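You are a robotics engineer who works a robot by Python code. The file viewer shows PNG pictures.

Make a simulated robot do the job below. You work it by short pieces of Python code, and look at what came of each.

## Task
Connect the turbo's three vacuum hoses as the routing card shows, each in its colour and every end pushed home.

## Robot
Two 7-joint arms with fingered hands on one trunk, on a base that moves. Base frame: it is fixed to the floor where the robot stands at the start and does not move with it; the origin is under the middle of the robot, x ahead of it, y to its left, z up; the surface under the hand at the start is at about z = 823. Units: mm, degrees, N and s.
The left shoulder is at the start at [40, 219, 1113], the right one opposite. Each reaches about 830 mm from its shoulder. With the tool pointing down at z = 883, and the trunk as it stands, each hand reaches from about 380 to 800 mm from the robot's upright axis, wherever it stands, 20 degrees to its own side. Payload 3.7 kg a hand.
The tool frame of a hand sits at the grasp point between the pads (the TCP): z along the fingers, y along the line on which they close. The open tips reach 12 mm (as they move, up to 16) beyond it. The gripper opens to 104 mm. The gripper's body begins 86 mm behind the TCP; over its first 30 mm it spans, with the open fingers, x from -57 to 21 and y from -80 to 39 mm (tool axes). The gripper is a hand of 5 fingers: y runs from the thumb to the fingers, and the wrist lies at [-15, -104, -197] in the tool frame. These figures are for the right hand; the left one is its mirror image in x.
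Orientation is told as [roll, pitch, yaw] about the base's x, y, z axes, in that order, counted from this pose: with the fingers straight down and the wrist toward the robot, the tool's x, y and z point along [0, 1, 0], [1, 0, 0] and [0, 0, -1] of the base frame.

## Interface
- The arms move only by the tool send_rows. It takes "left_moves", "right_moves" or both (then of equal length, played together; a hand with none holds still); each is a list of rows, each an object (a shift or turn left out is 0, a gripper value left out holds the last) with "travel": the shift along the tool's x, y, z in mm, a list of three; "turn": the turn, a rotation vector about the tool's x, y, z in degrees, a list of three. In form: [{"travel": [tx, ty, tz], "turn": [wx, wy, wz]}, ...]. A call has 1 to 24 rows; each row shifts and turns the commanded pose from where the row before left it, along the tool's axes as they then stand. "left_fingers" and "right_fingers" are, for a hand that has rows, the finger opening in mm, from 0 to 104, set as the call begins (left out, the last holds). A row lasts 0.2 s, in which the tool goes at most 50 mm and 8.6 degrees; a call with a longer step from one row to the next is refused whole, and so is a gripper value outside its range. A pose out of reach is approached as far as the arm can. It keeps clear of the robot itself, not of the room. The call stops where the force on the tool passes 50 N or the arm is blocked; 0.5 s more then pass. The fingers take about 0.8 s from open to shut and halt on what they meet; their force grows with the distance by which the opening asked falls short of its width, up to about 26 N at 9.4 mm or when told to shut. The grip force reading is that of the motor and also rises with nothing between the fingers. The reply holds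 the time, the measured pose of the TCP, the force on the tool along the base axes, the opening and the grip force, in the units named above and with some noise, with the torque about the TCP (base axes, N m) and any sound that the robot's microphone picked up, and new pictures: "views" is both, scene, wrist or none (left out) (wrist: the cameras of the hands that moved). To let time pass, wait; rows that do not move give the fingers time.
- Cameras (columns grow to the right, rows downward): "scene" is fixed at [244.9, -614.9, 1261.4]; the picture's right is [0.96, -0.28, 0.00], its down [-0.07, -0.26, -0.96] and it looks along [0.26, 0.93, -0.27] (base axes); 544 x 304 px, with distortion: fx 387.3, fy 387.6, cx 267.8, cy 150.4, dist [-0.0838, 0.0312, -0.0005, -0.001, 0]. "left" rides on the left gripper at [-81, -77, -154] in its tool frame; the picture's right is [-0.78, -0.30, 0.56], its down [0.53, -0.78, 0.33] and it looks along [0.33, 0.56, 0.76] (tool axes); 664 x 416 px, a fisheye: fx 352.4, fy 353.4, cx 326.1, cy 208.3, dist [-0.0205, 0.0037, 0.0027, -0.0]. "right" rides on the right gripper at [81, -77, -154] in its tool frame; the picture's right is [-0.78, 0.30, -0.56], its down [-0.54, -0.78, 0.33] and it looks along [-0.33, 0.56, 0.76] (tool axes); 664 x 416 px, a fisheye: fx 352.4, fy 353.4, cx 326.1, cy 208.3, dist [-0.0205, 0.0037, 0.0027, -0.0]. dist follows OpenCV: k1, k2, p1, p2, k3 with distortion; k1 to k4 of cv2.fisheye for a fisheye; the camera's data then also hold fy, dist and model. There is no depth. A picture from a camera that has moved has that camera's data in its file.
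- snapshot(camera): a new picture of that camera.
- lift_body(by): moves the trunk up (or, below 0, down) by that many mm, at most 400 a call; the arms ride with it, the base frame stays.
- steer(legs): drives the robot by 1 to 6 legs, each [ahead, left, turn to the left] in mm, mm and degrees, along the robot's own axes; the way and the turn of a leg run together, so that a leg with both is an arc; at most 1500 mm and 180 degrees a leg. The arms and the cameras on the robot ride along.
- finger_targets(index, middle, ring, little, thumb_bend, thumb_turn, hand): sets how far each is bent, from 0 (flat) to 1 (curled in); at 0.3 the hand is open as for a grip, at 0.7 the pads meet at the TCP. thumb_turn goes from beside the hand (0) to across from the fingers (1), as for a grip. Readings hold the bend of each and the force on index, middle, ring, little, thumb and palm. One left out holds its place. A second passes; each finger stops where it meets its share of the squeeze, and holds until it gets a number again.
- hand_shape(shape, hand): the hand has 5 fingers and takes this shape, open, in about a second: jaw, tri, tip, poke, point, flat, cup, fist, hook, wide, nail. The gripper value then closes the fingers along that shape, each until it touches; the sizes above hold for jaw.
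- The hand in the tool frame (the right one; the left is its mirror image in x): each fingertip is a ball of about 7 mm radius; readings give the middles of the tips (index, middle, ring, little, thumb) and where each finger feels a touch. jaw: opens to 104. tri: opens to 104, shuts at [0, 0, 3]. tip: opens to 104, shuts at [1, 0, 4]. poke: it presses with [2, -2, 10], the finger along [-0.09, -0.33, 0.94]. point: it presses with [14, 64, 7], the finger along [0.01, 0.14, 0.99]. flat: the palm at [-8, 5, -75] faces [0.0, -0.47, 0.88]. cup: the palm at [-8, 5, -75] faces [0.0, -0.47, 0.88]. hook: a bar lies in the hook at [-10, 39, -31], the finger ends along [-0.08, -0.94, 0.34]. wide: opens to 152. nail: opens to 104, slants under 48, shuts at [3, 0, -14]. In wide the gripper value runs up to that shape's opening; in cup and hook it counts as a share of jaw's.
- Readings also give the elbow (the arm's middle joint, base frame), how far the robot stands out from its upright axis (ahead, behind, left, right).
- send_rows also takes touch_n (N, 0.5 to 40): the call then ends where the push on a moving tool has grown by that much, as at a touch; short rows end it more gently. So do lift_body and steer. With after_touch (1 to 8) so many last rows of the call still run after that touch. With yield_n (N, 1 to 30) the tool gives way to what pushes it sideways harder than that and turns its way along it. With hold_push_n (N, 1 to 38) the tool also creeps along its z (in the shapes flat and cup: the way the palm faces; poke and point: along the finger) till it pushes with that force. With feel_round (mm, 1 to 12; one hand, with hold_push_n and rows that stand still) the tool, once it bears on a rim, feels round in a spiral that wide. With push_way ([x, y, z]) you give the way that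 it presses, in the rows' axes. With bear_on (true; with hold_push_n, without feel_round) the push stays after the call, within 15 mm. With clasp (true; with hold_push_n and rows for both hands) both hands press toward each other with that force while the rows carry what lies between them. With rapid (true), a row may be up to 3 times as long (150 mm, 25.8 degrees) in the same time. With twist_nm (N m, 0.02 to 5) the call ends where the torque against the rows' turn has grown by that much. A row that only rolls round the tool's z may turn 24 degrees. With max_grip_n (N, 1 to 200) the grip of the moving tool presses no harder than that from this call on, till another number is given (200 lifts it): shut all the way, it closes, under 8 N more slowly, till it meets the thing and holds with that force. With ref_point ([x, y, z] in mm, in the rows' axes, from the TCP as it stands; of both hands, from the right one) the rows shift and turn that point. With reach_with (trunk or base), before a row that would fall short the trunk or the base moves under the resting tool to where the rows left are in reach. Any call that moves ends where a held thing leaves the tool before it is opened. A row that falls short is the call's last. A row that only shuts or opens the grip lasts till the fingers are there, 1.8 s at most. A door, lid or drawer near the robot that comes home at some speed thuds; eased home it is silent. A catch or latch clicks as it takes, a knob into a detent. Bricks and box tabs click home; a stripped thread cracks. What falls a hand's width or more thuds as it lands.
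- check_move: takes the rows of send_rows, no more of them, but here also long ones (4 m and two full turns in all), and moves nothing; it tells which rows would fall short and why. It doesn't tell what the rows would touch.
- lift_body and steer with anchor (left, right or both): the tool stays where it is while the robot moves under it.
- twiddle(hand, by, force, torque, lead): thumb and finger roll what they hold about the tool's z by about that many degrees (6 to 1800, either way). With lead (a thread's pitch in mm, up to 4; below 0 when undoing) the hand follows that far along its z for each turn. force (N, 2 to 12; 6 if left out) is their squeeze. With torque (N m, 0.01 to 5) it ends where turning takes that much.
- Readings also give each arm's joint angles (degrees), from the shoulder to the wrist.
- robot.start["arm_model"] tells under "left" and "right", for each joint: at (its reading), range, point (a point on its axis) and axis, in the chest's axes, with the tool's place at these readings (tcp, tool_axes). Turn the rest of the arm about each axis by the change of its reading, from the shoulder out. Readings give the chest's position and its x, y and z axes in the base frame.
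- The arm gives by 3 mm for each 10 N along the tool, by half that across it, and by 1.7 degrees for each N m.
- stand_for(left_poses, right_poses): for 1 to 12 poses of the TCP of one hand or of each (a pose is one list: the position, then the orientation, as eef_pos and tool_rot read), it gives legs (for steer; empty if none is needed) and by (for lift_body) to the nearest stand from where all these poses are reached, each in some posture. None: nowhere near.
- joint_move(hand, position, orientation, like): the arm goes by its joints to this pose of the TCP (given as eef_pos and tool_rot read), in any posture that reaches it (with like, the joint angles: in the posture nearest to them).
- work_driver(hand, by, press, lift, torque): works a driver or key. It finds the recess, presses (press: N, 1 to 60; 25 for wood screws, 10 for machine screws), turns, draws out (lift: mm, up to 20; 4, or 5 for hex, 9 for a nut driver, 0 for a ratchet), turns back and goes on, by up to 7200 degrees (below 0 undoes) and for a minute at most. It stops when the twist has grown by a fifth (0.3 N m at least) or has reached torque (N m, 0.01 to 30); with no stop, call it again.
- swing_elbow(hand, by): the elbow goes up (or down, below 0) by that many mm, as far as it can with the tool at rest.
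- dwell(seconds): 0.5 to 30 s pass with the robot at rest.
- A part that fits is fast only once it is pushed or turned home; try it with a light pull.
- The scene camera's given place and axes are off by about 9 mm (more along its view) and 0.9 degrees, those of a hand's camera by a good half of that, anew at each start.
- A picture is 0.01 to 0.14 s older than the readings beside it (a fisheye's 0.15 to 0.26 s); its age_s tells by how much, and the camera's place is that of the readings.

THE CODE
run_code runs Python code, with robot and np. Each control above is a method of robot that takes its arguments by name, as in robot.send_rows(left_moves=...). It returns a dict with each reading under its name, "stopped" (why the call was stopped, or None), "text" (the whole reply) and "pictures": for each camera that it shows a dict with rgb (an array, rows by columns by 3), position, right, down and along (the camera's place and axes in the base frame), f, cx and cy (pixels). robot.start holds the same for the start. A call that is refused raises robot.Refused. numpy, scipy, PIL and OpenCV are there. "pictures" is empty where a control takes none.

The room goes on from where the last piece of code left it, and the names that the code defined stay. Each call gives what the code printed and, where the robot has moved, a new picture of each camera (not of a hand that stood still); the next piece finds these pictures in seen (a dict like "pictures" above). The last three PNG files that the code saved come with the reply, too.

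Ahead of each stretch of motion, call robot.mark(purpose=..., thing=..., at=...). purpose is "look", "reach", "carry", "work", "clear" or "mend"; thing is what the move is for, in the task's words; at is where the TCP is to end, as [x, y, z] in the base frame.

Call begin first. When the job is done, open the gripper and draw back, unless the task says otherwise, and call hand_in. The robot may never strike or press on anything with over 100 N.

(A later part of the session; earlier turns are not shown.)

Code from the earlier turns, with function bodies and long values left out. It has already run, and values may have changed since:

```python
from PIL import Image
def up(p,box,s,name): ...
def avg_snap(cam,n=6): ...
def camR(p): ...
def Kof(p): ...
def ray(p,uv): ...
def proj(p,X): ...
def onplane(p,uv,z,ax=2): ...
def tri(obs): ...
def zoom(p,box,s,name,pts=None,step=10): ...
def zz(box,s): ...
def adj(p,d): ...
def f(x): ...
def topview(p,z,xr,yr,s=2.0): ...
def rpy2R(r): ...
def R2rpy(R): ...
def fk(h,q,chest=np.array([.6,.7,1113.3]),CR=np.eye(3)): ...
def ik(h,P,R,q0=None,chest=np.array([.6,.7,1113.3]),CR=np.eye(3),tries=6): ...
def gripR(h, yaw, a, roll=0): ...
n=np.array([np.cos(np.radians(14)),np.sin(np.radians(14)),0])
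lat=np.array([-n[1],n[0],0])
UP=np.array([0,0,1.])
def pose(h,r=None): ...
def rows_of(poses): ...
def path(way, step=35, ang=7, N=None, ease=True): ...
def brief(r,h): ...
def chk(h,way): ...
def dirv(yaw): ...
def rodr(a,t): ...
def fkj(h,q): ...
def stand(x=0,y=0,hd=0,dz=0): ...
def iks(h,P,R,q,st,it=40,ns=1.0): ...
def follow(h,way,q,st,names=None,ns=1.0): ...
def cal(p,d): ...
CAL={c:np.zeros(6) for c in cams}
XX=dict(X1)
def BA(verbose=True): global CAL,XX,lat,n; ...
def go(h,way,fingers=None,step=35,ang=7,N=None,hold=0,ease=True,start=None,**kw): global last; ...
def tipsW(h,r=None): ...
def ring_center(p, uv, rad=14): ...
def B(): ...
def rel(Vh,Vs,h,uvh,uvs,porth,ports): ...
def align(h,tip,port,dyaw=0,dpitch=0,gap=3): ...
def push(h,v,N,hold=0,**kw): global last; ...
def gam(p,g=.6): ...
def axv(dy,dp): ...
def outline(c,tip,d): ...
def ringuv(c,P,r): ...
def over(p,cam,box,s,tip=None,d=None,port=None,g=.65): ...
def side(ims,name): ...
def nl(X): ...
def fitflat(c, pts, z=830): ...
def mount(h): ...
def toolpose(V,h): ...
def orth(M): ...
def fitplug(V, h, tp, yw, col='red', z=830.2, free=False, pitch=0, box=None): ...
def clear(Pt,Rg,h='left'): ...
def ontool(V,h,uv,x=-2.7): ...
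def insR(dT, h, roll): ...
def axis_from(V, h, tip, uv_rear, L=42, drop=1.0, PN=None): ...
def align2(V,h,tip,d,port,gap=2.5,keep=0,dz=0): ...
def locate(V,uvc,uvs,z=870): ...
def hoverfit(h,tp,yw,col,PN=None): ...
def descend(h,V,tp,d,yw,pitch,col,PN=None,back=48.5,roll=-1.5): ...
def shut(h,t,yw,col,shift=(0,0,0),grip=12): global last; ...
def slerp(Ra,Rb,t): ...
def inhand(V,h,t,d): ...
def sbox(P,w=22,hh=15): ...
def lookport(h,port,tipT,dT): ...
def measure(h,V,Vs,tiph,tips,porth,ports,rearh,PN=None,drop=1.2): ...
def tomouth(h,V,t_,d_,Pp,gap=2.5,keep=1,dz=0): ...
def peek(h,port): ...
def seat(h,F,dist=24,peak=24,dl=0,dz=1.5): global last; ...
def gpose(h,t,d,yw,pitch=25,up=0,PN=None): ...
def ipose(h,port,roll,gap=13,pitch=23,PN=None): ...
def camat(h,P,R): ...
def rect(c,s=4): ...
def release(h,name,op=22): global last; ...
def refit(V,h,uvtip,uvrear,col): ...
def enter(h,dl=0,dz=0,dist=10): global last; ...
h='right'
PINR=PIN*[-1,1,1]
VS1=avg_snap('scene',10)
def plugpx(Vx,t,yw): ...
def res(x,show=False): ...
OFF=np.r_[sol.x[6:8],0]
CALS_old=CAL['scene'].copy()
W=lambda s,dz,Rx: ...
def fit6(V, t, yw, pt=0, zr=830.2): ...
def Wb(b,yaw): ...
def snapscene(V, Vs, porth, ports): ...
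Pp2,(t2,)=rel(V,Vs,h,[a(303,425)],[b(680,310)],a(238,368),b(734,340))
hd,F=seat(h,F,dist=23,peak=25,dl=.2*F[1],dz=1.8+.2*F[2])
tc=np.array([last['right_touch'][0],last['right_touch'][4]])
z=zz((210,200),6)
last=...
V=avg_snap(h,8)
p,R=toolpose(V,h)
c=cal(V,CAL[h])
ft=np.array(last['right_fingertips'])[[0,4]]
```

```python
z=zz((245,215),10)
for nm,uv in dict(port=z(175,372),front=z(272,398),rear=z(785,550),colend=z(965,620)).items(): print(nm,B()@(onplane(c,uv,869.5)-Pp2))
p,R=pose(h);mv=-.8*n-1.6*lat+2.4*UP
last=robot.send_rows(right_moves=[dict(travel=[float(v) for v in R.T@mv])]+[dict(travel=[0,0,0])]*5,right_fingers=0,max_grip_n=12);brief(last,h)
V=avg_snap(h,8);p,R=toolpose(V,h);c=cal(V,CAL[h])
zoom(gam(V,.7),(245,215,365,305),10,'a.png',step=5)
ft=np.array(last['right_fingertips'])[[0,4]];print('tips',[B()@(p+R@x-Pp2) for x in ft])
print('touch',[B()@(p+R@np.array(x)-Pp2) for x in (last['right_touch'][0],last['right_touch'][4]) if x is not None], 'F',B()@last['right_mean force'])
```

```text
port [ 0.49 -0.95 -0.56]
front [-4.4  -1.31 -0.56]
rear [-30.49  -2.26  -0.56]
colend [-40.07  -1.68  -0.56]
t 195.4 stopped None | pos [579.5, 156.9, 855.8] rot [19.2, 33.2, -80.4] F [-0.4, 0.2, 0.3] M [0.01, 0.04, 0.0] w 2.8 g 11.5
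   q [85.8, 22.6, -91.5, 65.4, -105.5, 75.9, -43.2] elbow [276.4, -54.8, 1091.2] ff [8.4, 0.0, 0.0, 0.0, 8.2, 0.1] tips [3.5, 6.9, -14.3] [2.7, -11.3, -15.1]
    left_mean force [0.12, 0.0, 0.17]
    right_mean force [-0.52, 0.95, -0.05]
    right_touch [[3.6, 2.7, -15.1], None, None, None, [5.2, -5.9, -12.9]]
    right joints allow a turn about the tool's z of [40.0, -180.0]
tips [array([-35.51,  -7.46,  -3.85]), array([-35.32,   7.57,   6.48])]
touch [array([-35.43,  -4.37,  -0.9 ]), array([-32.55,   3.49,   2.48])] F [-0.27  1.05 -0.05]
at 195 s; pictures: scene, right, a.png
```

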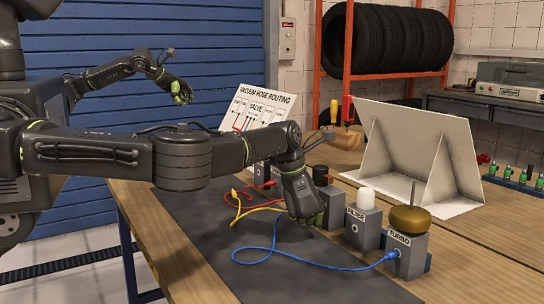

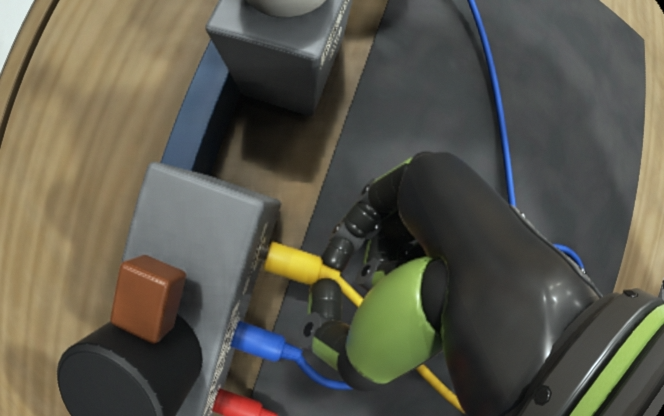

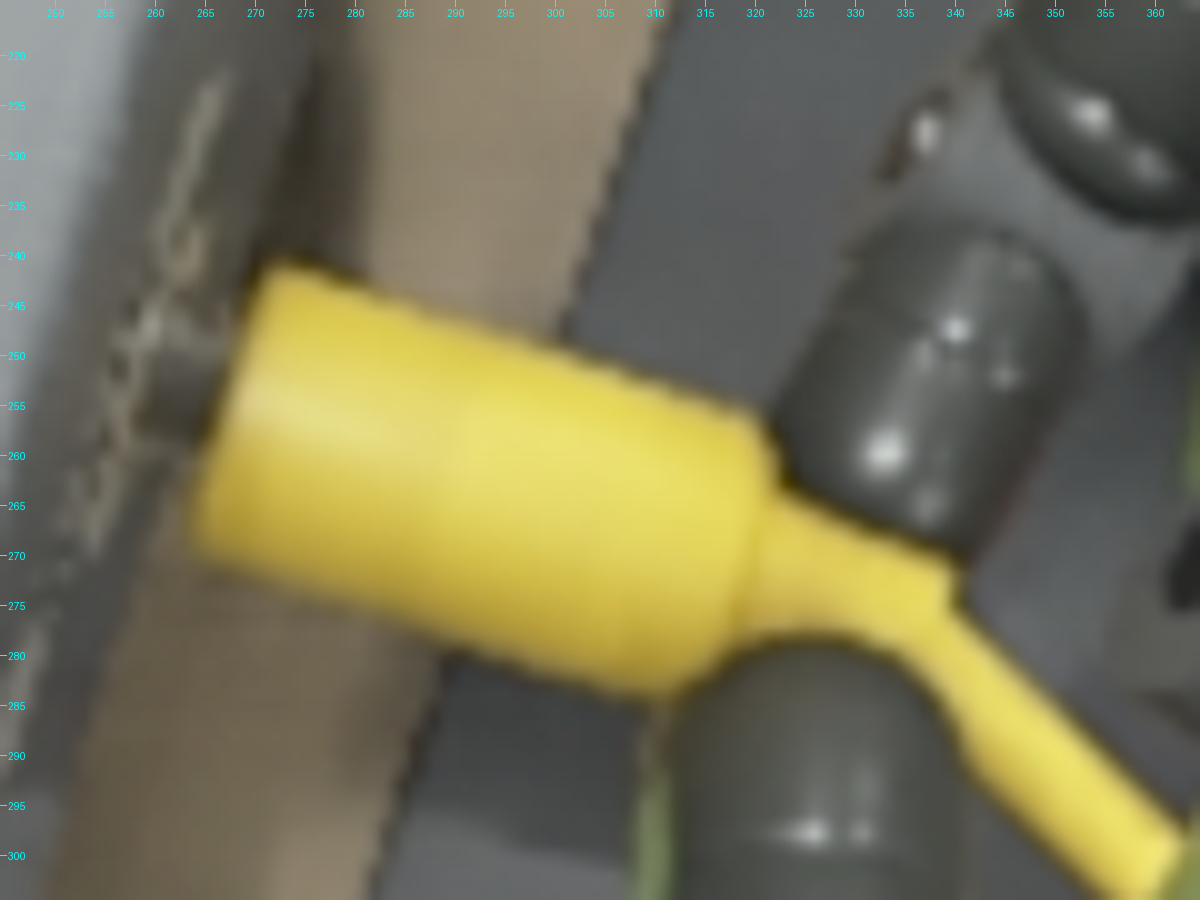

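```python
robot.mark(purpose="work",thing="yellow hose, first end into AIR",at=[float(v) for v in pose(h)[0]+8*n])
F=B()@last['right_mean force']
hd,F=seat(h,F,dist=20,peak=31,dl=.5,dz=1.0);print(hd)
V=avg_snap(h,8);p,R=toolpose(V,h);zoom(gam(V,.7),(245,215,365,305),10,'a.png',step=5)
ft=np.array(last['right_fingertips'])[[0,4]];print('tips',[B()@(p+R@x-Pp2) for x in ft])
```

```text
t 198.6 stopped stopped in row 12 (right hand): the force on the tool changed by as much as was asked; the commanded pose now lies on the row's line, as far along as the tool got | pos [584.5, 158.9, 852.6] rot [18.1, 32.6, -81.9] F [-13.1, 0.0, 0.7] M [-0.02, -0.1, -0.19] w 3.3 g 12.3
   q [85.6, 20.1, -91.6, 60.7, -105.0, 76.4, -44.6] elbow [282.3, -37.5, 1087.8] ff [16.8, 0.0, 0.0, 0.0, 11.8, 0.1] tips [6.4, 6.7, -13.9] [0.3, -10.3, -15.7]
    right_touch [[7.7, 3.3, -13.2], None, None, None, [3.2, -5.1, -15.6]]
    right joints allow a turn about the tool's z of [30.0, -170.0]
    heard snap
    stopped in row 12 (right hand) the force on the tool changed by as much as was asked; the commanded pose now lies on the row's line, as far along as the tool got
moved [ 5.34  0.72 -3.2 ] F [-12.71   3.19   0.7 ]
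snap
tips [array([-26.94,  -7.26,  -5.25]), array([-31.72,   7.77,   3.74])]
at 199 s; pictures: scene, right, a.png
```

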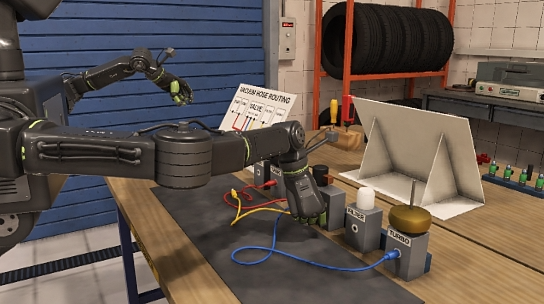

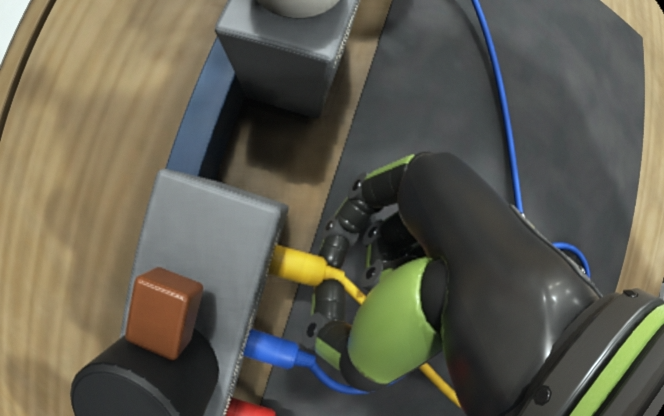

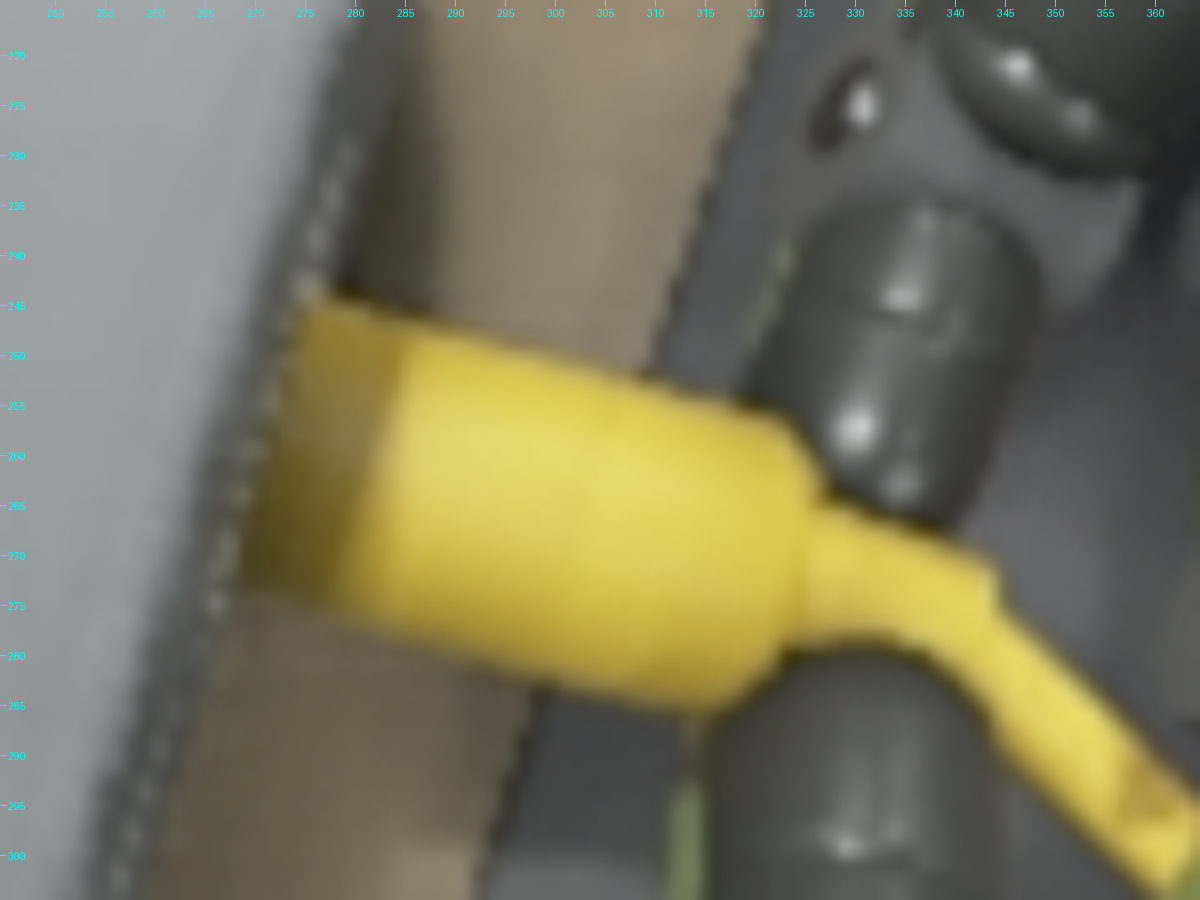

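```python
push(h,-8*n+[0,0,1],4,hold=2)
V=avg_snap(h,8);zoom(gam(V,.7),(235,215,355,305),10,'a.png',step=5)
Vs=avg_snap('scene',10);VL=avg_snap('left',6)
zoom(gam(Vs,.8),(195,160,345,270),8,'b.png');Image.fromarray(gam(VL,.7)['rgb']).save('c.png')
```

```text
t 199.9 stopped None | pos [583.7, 157.8, 853.9] rot [18.1, 32.5, -81.6] F [1.4, 1.2, 1.0] M [-0.02, 0.02, -0.01] w 2.7 g 11.5
   q [85.7, 21.0, -91.6, 62.6, -105.1, 76.6, -44.0] elbow [276.5, -44.7, 1090.4] ff [9.8, 0.0, 0.0, 0.0, 9.1, 0.0] tips [6.1, 5.6, -13.8] [1.7, -10.4, -15.5]
    left_mean force [0.31, -0.23, 0.05]
    right_mean force [1.62, 1.09, 0.37]
    right_touch [[8.2, 1.7, -12.3], None, None, None, [4.6, -5.5, -15.8]]
    right joints allow a turn about the tool's z of [40.0, -170.0]
   F(n,lat,up) [1.84 0.66 0.37] moved [-1.04 -0.87  1.3 ]
at 200 s; pictures: scene, a.png, b.png, c.png
```

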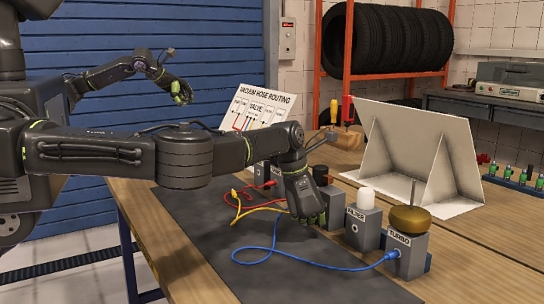

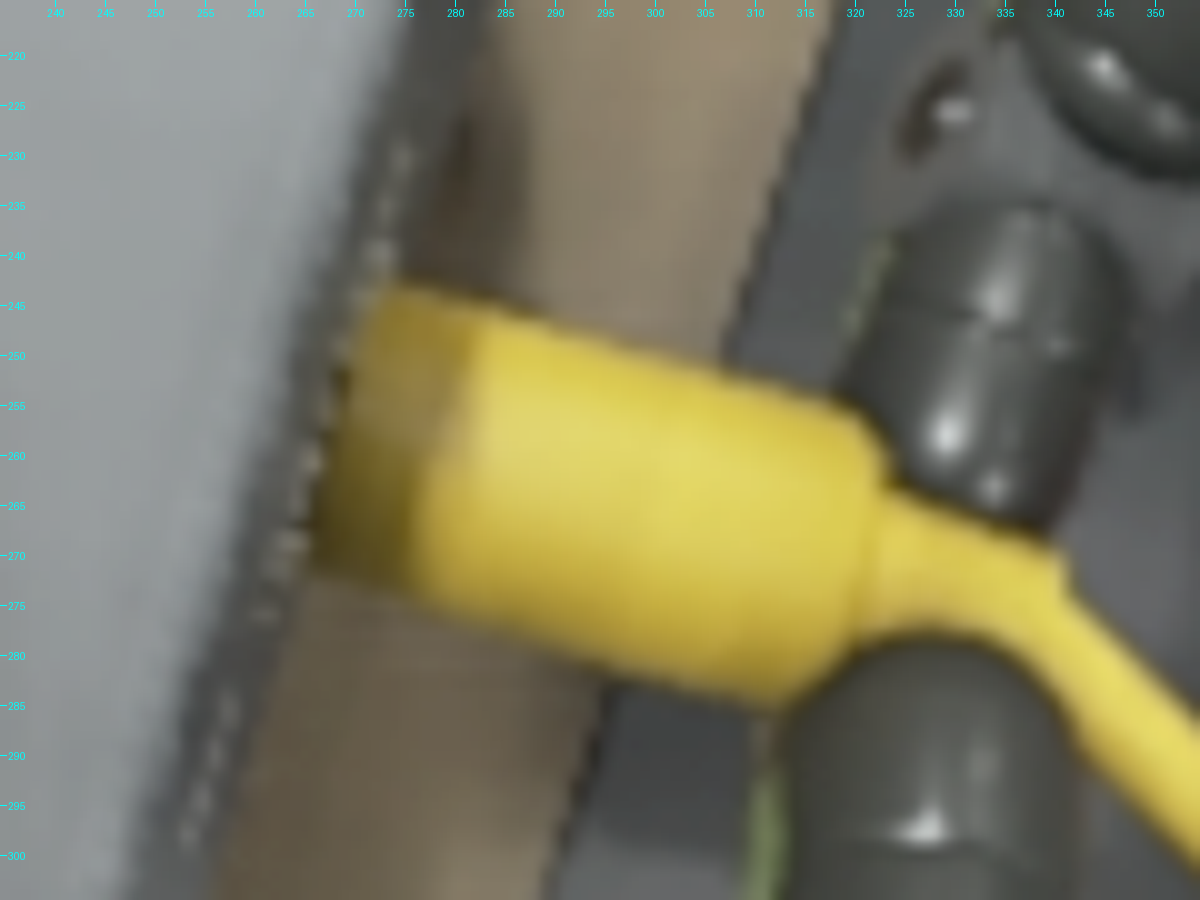

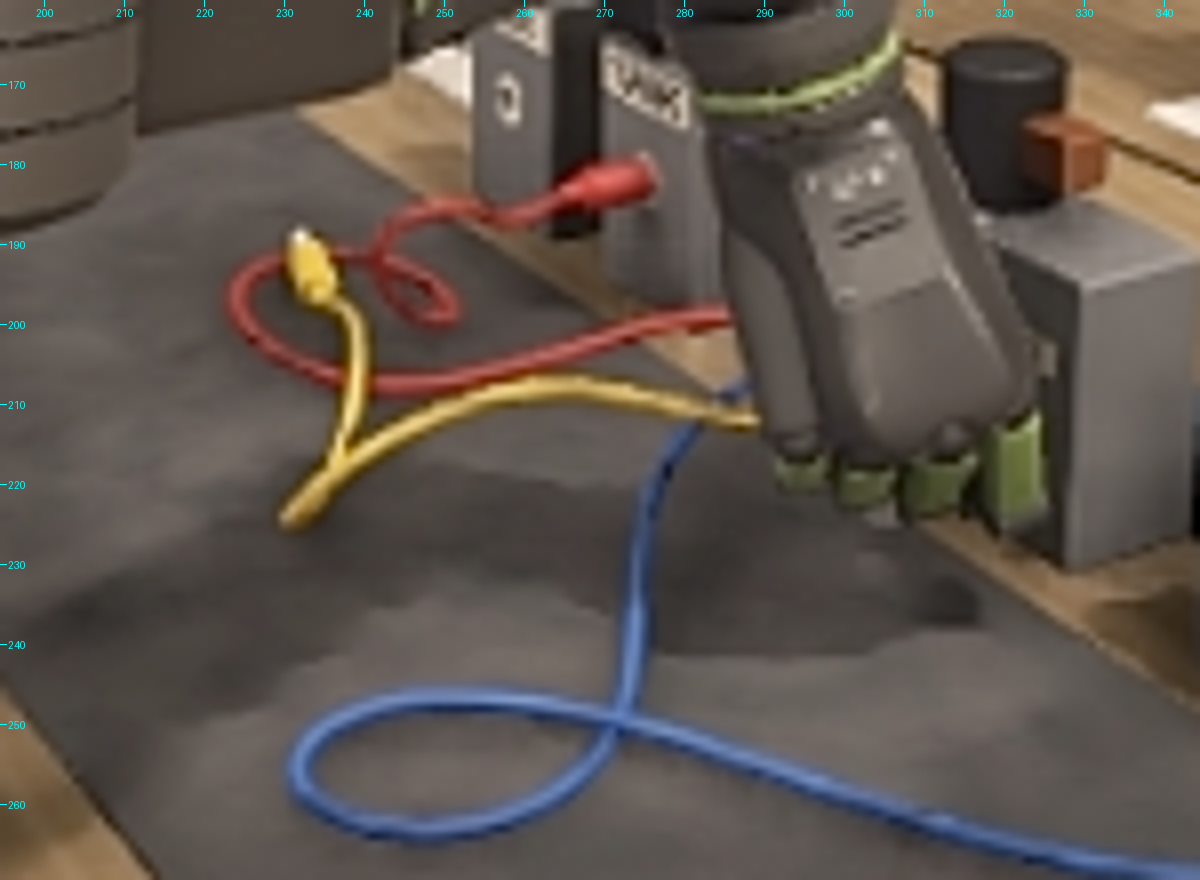

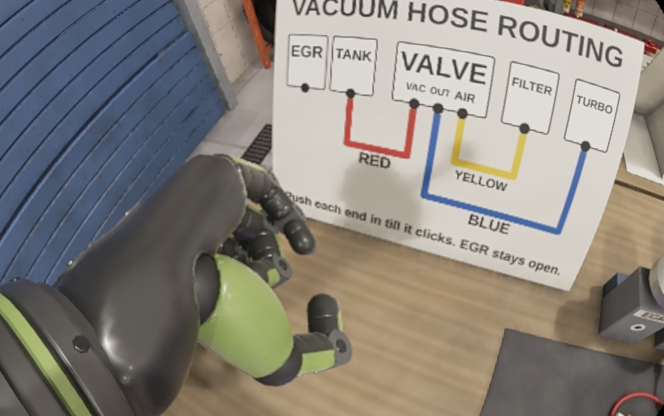

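```python
push(h,-3*n,2,hold=2)
V=avg_snap(h,8);zoom(gam(V,.7),(235,215,355,305),10,'a.png',step=5)
```

```text
t 200.8 stopped None | pos [581.5, 157.9, 854.0] rot [18.3, 32.8, -81.5] F [8.2, 3.0, 0.8] M [-0.05, 0.13, 0.04] w 1.6 g 11.9
   q [85.8, 21.5, -91.5, 63.5, -105.2, 76.6, -43.6] elbow [275.8, -45.0, 1088.6] ff [8.5, 0.1, 0.0, 0.0, 8.5, 0.0] tips [6.1, 5.6, -13.8] [3.1, -10.9, -15.2]
    left_mean force [0.22, 0.16, -0.09]
    right_mean force [7.07, 3.74, 0.47]
    right_touch [[6.0, 2.0, -14.7], None, None, None, [4.0, -4.3, -15.6]]
    right joints allow a turn about the tool's z of [40.0, -170.0]
   F(n,lat,up) [7.77 1.91 0.47] moved [-2.11  0.63  0.1 ]
at 201 s; pictures: scene, a.png
```

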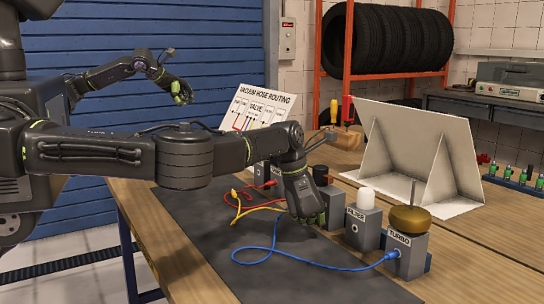

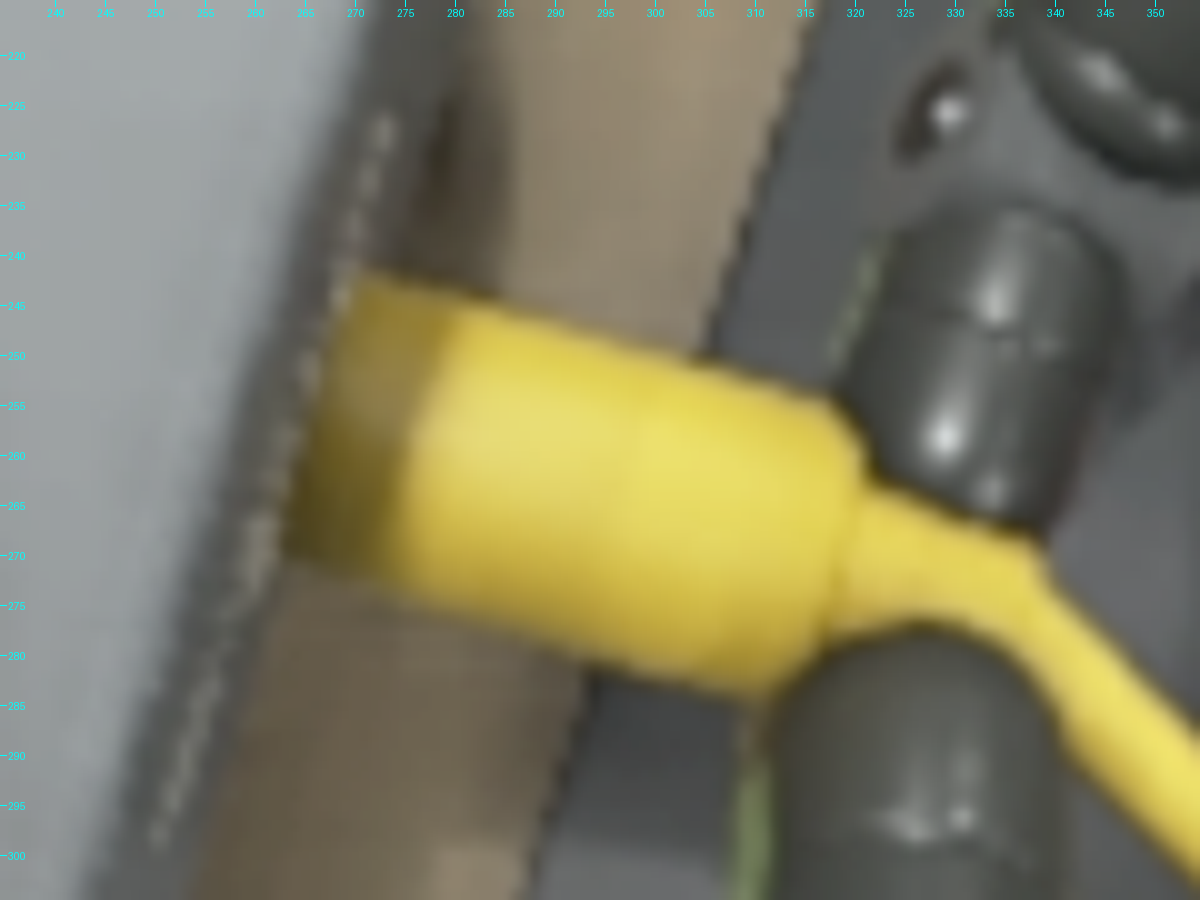

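```python
cs=cal(Vs,CAL['scene'])
for zc in (830,850,870,890): print(zc,onplane(cs,(234.5,196.5),zc),onplane(cs,(231,224),zc))
release(h,"yellow hose, first end in AIR",op=16);brief(last,h)
p,R=pose(h)
Rh=gripR(h,92,25,-1);Ph=np.array([440,315,935.])-Rh@PINR
way=[(p-28*R[:,2]-8*n,R),(p-50*R[:,2]-35*n+[0,0,25],slerp(R,Rh,.1)),(np.array([470,225,945.]),slerp(R,Rh,.6)),(Ph,Rh)]
chk(h,way);print(len(path([(p,R)]+way)))
V=avg_snap(h,4);zoom(gam(V,.7),(235,200,400,380),6,'a.png')
```

```text
830 [445.85 388.92 830.  ] [402.51 221.21 830.  ]
850 [436.62 341.83 850.  ] [395.3  181.91 850.  ]
870 [427.39 294.75 870.  ] [388.08 142.6  870.  ]
890 [418.16 247.66 890.  ] [380.86 103.3  890.  ]
t 202.3 stopped None | pos [583.3, 158.2, 853.7] rot [18.3, 32.8, -81.5] F [0.2, -0.4, -0.3] M [0.02, -0.01, 0.0] w 16.4 g 0.0
   q [85.7, 20.9, -91.5, 62.4, -105.0, 76.5, -44.2] elbow [279.1, -46.0, 1087.3] ff [0.0, 0.0, 0.0, 0.0, 0.0, 0.0] tips [2.7, 16.3, -13.1] [3.3, -15.3, -15.0]
    right joints allow a turn about the tool's z of [40.0, -170.0]
every row is in reach
right fingertips at the last pose, as now bent (base frame): [[458.0, 316.0, 934.0], [439.0, 291.0, 960.0], [436.0, 273.0, 961.0], [435.0, 260.0, 962.0], [426.0, 315.0, 936.0]]
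17
at 202 s; pictures: scene, right, a.png
```

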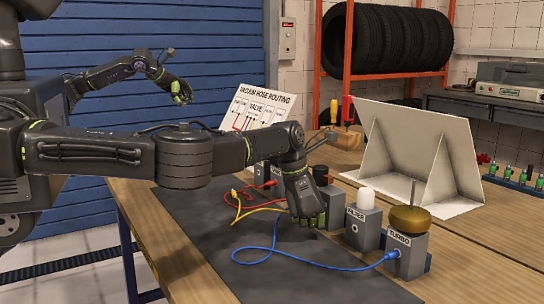

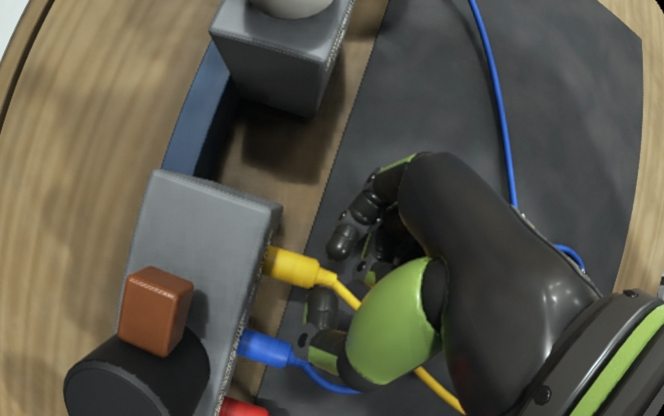

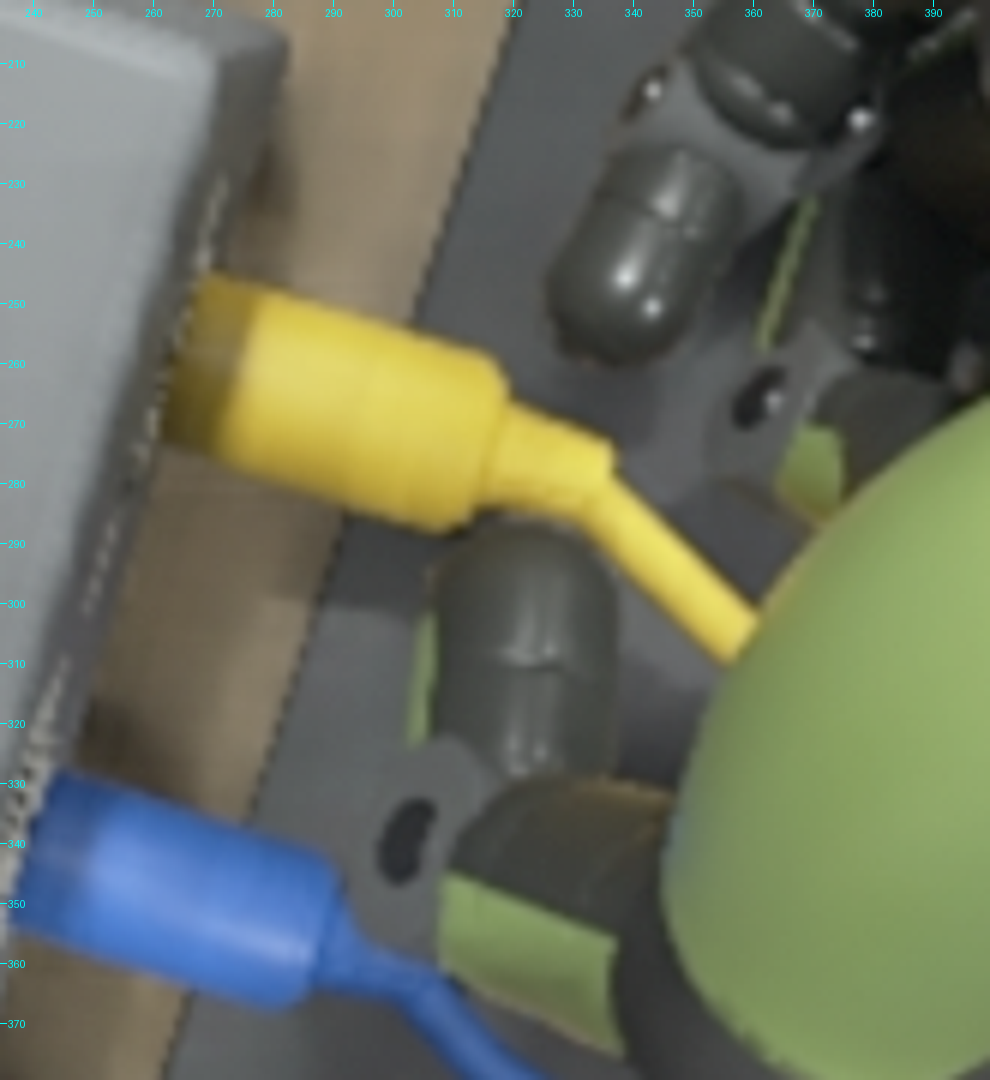

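```python
p,R=pose(h)
robot.mark(purpose="reach",thing="yellow hose, second end",at=[float(v) for v in Ph])
way=[(p-26*R[:,2]-3*R[:,1]-7*n,R),(p-50*R[:,2]-35*n+[0,0,25],slerp(R,Rh,.1)),(np.array([470,225,945.]),slerp(R,Rh,.6)),(Ph,Rh)]
go(h,way,hold=1)
V=avg_snap(h,8);Vs=avg_snap('scene',10)
Image.fromarray(gam(V,.7)['rgb']).resize((1328,832),Image.BICUBIC).save('a.png');zoom(gam(Vs,.8),(195,160,345,270),8,'b.png')
```

```text
t 206.6 stopped None | pos [442.5, 317.7, 920.5] rot [24.8, -0.5, 1.9] F [0.3, -0.3, 0.6] M [-0.02, 0.0, 0.0] w 16.4 g 0.1
   q [91.9, 25.1, -96.4, 105.5, -128.2, 58.6, -79.9] elbow [269.5, -68.2, 1122.5] ff [0.0, 0.1, 0.0, 0.0, 0.1, 0.1] tips [2.7, 16.3, -13.1] [3.3, -15.3, -15.0]
    right joints allow a turn about the tool's z of [300.0, -40.0]
at 207 s; pictures: scene, right, a.png, b.png
```

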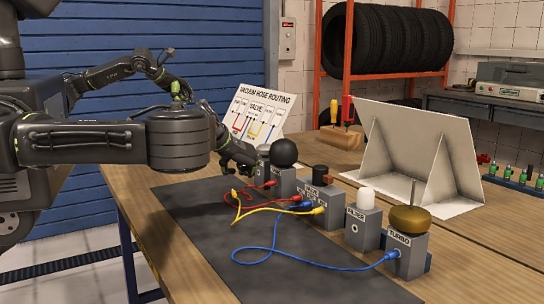

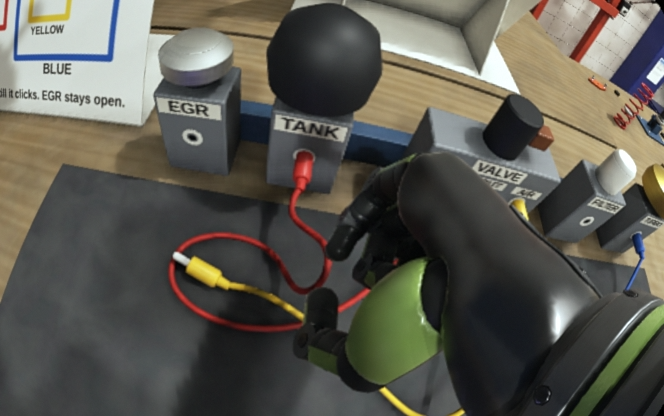

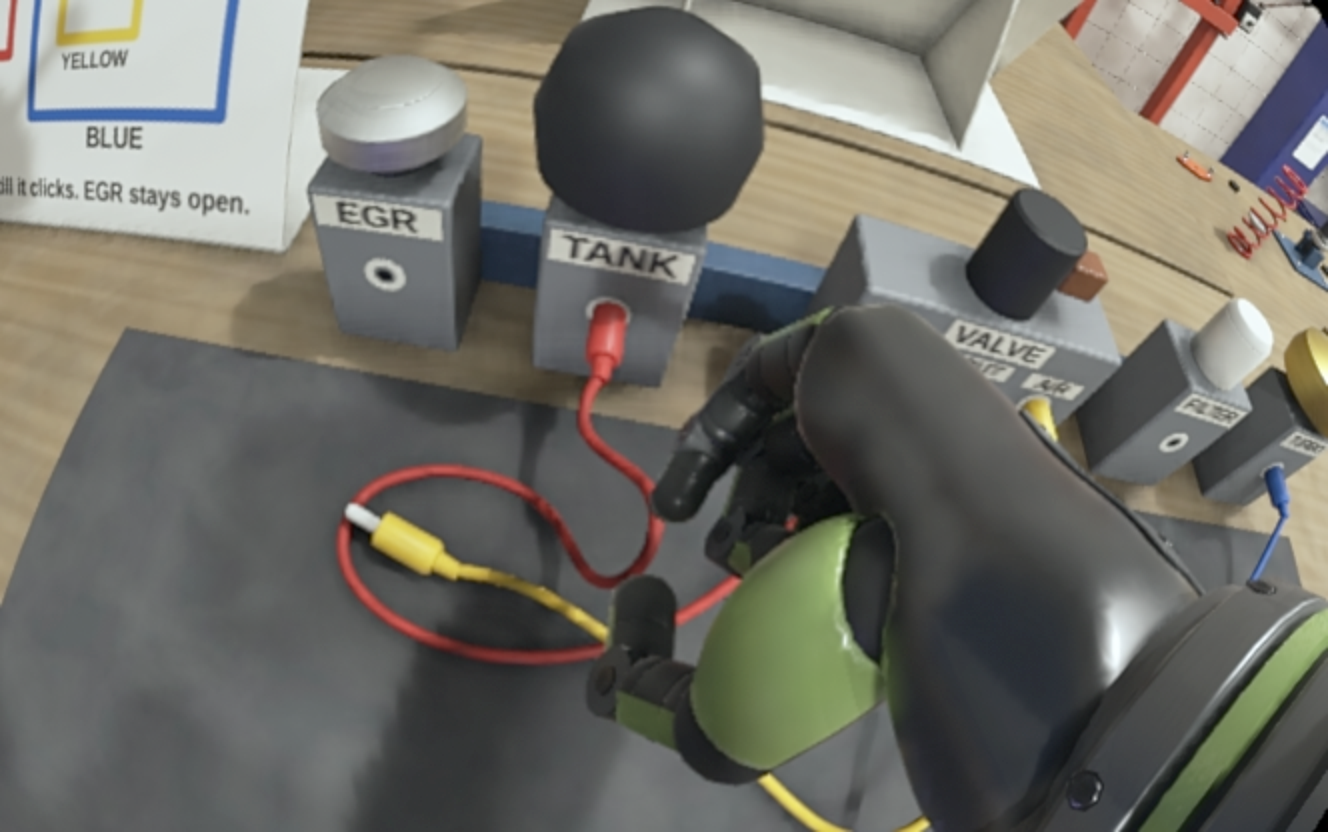

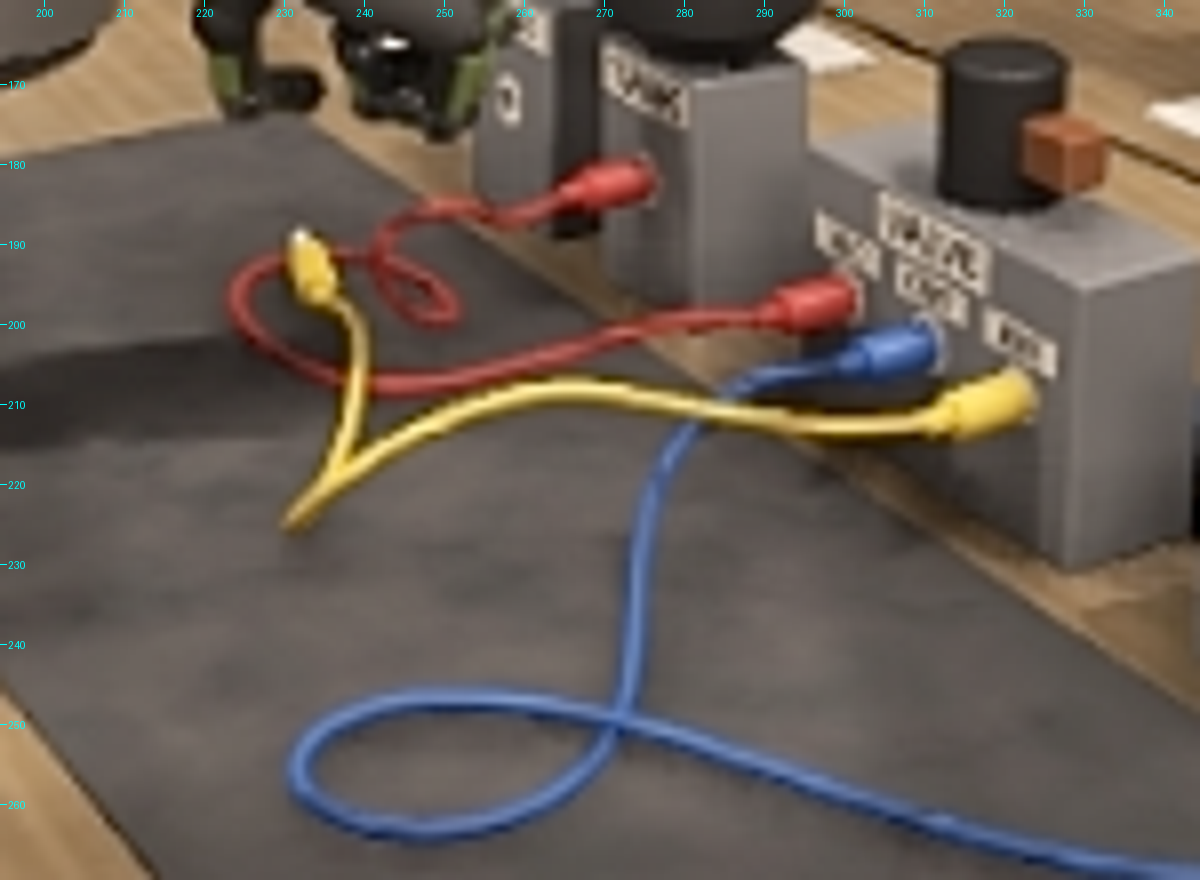

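```python
CAL['scene']=CALS_old+np.r_[camR(VS1).T@OFF,0,0,0]
c=cal(V,CAL[h]);cs=cal(Vs,CAL['scene'])
zoom(gam(V,.7),(160,220,345,345),7,'a.png')
zoom(gam(Vs,.8),(218,178,268,214),24,'b.png',step=2)
topview(c,826,(370,530),(270,460),6).save('c.png')
print(proj(c,[XX['EGR'],XX['FILTER']]))
```

```text
[[189.45 137.11]
 [585.56 219.91]]
at 207 s; pictures: a.png, b.png, c.png
```

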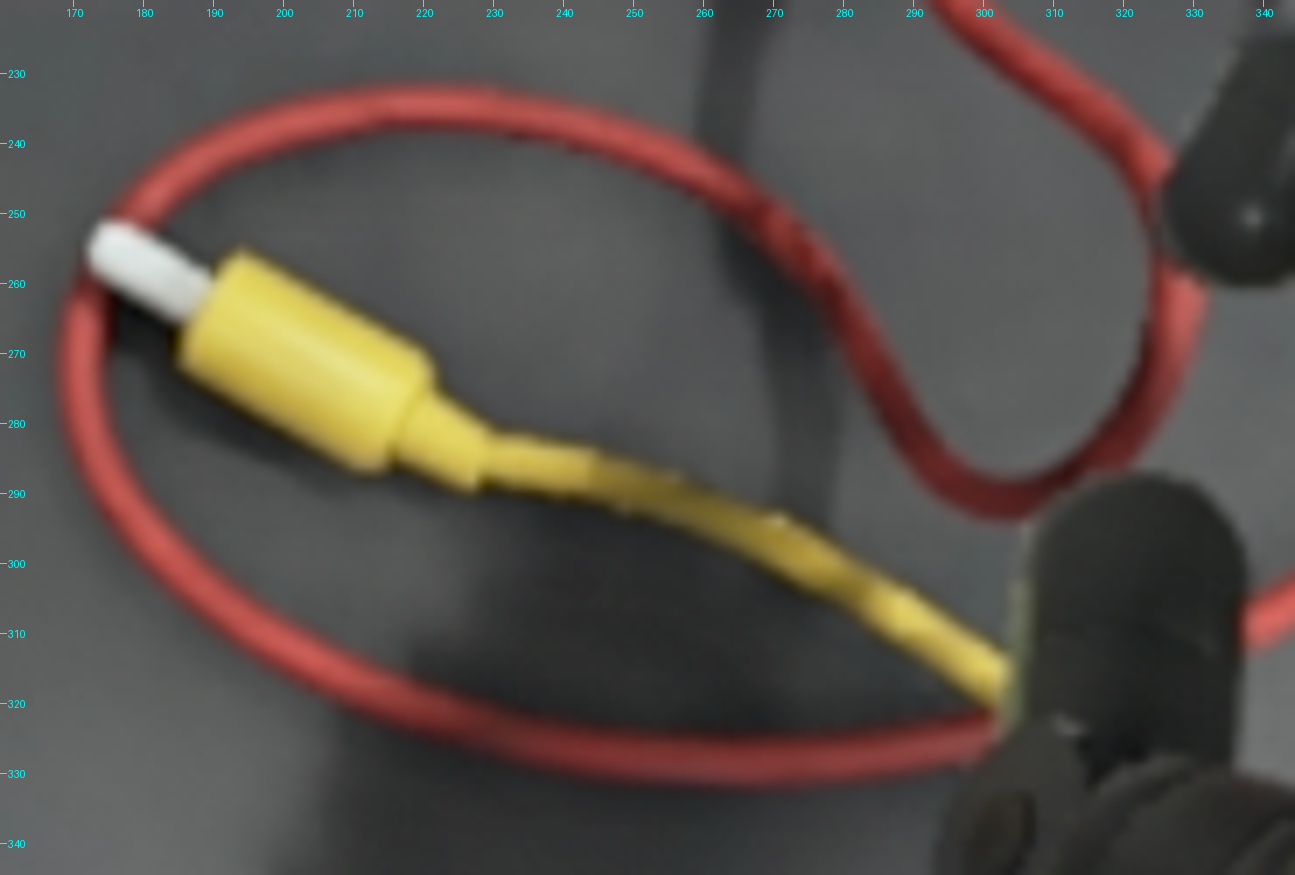

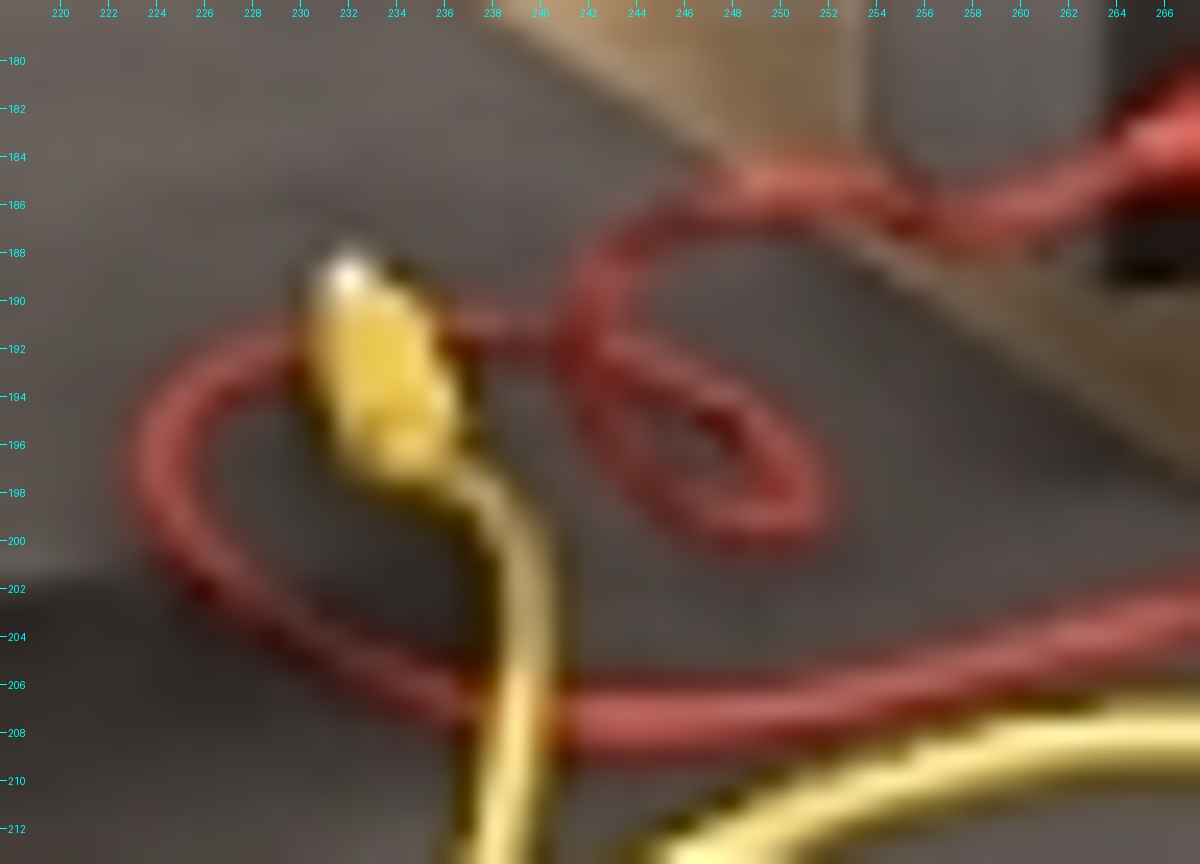

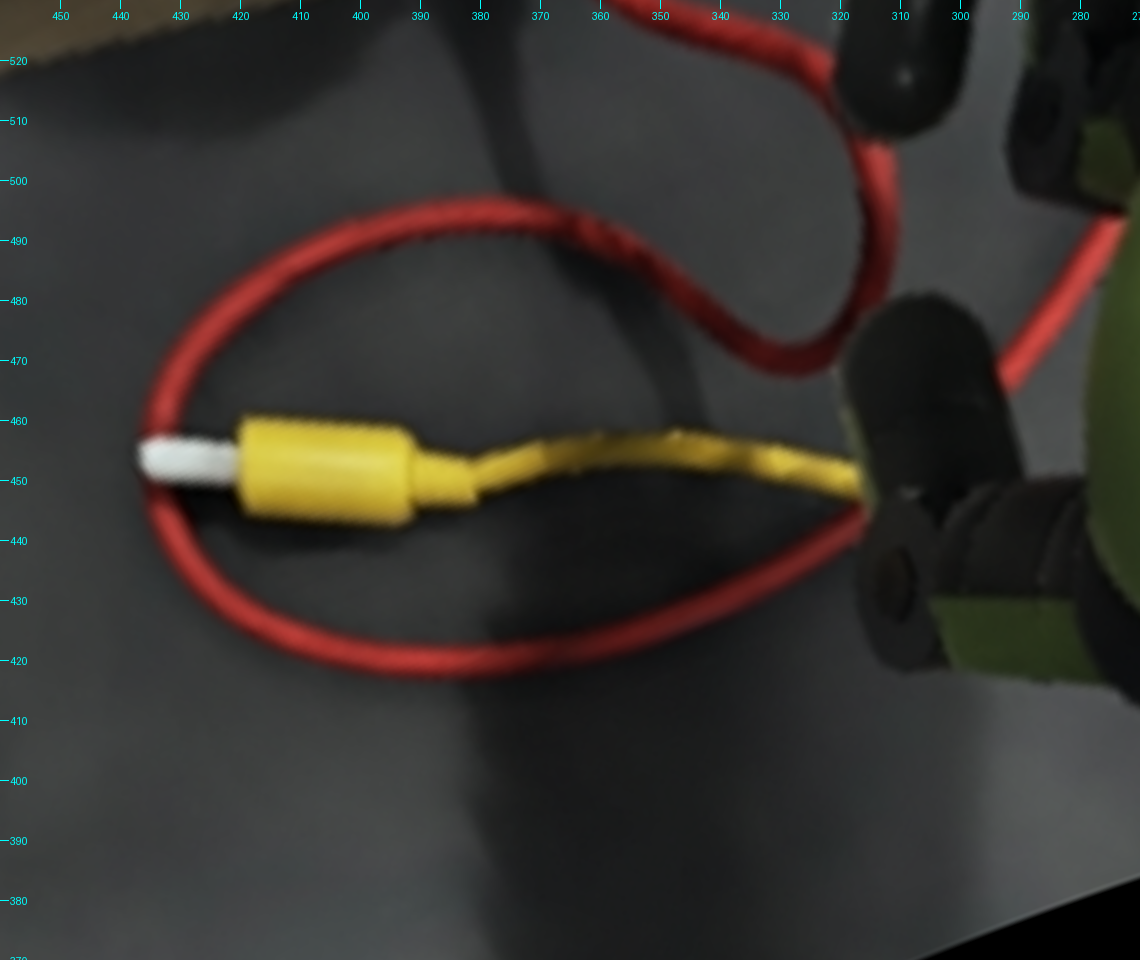

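```python
z=zz((160,220),7)
t,d,y=refit(V,h,z(97,243),z(408,412),'yellow');t6,d6,y6,p6=fit6(V,t,y,3);print(t6,y6,p6)
PNo=np.array([2.9,1.0,-14.0]);dg=d6*[1,1,0];dg/=np.linalg.norm(dg)
Rg=gripR(h,y6,22,8);colr=t6-48.3*d6;Pg=colr+[0,0,24]-Rg@PNo;print(colr,Pg)
robot.mark(purpose="reach",thing="yellow hose, second end",at=[float(v) for v in Pg-[0,0,23]])
p,R=toolpose(V,h)
go(h,[(Pg+[0,-6,28],Rg),(Pg,Rg)],start=(p,R),step=22,hold=1,fingers=18)
V=avg_snap(h,6);t,d,y=fitplug(V,h,t,y,'yellow');t,d,y=fitplug(V,h,t,y,'yellow');t6,d6,y6,p6=fit6(V,t,y,3);print(t,y,t6,y6,p6)
p,R=toolpose(V,h);print('pinch - collar',p+R@PNo-(t6-48.3*d6))
over(V,h,(215,170,400,350),5.5,t6,d6,g=.55).save('a.png')
Vs=avg_snap('scene',8);zoom(gam(Vs,.8),(208,168,278,214),16,'b.png',step=5)
```

```text
picked [452.2  434.21 830.2 ] 87.35952640759704
plug [451.94 433.81 830.2 ] 87.45888974860878
[449.63 431.22 840.36] 89.7923629139094 14.004927419279735
[449.46 384.35 828.68] [446.52 386.92 838.88]
t 208.4 stopped None | pos [443.8, 386.7, 838.2] rot [22.1, 7.8, 0.0] F [-1.0, 0.9, 0.2] M [-0.01, 0.01, -0.01] w 17.4 g 0.1
   q [84.8, 9.3, -99.3, 87.4, -125.3, 58.0, -80.7] elbow [289.4, 17.8, 1081.9] ff [0.0, 0.0, 0.0, 0.0, 0.0, 0.0] tips [2.7, 16.3, -13.1] [3.3, -17.5, -15.3]
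    right joints allow a turn about the tool's z of [80.0, -40.0]
[450.   433.19 830.2 ] 85.10658765833836 [447.86 432.78 837.19] 88.0536738634816 9.57513256956911
pinch - collar [ 0.8  -0.16 24.65]
at 208 s; pictures: scene, right, a.png, b.png
```

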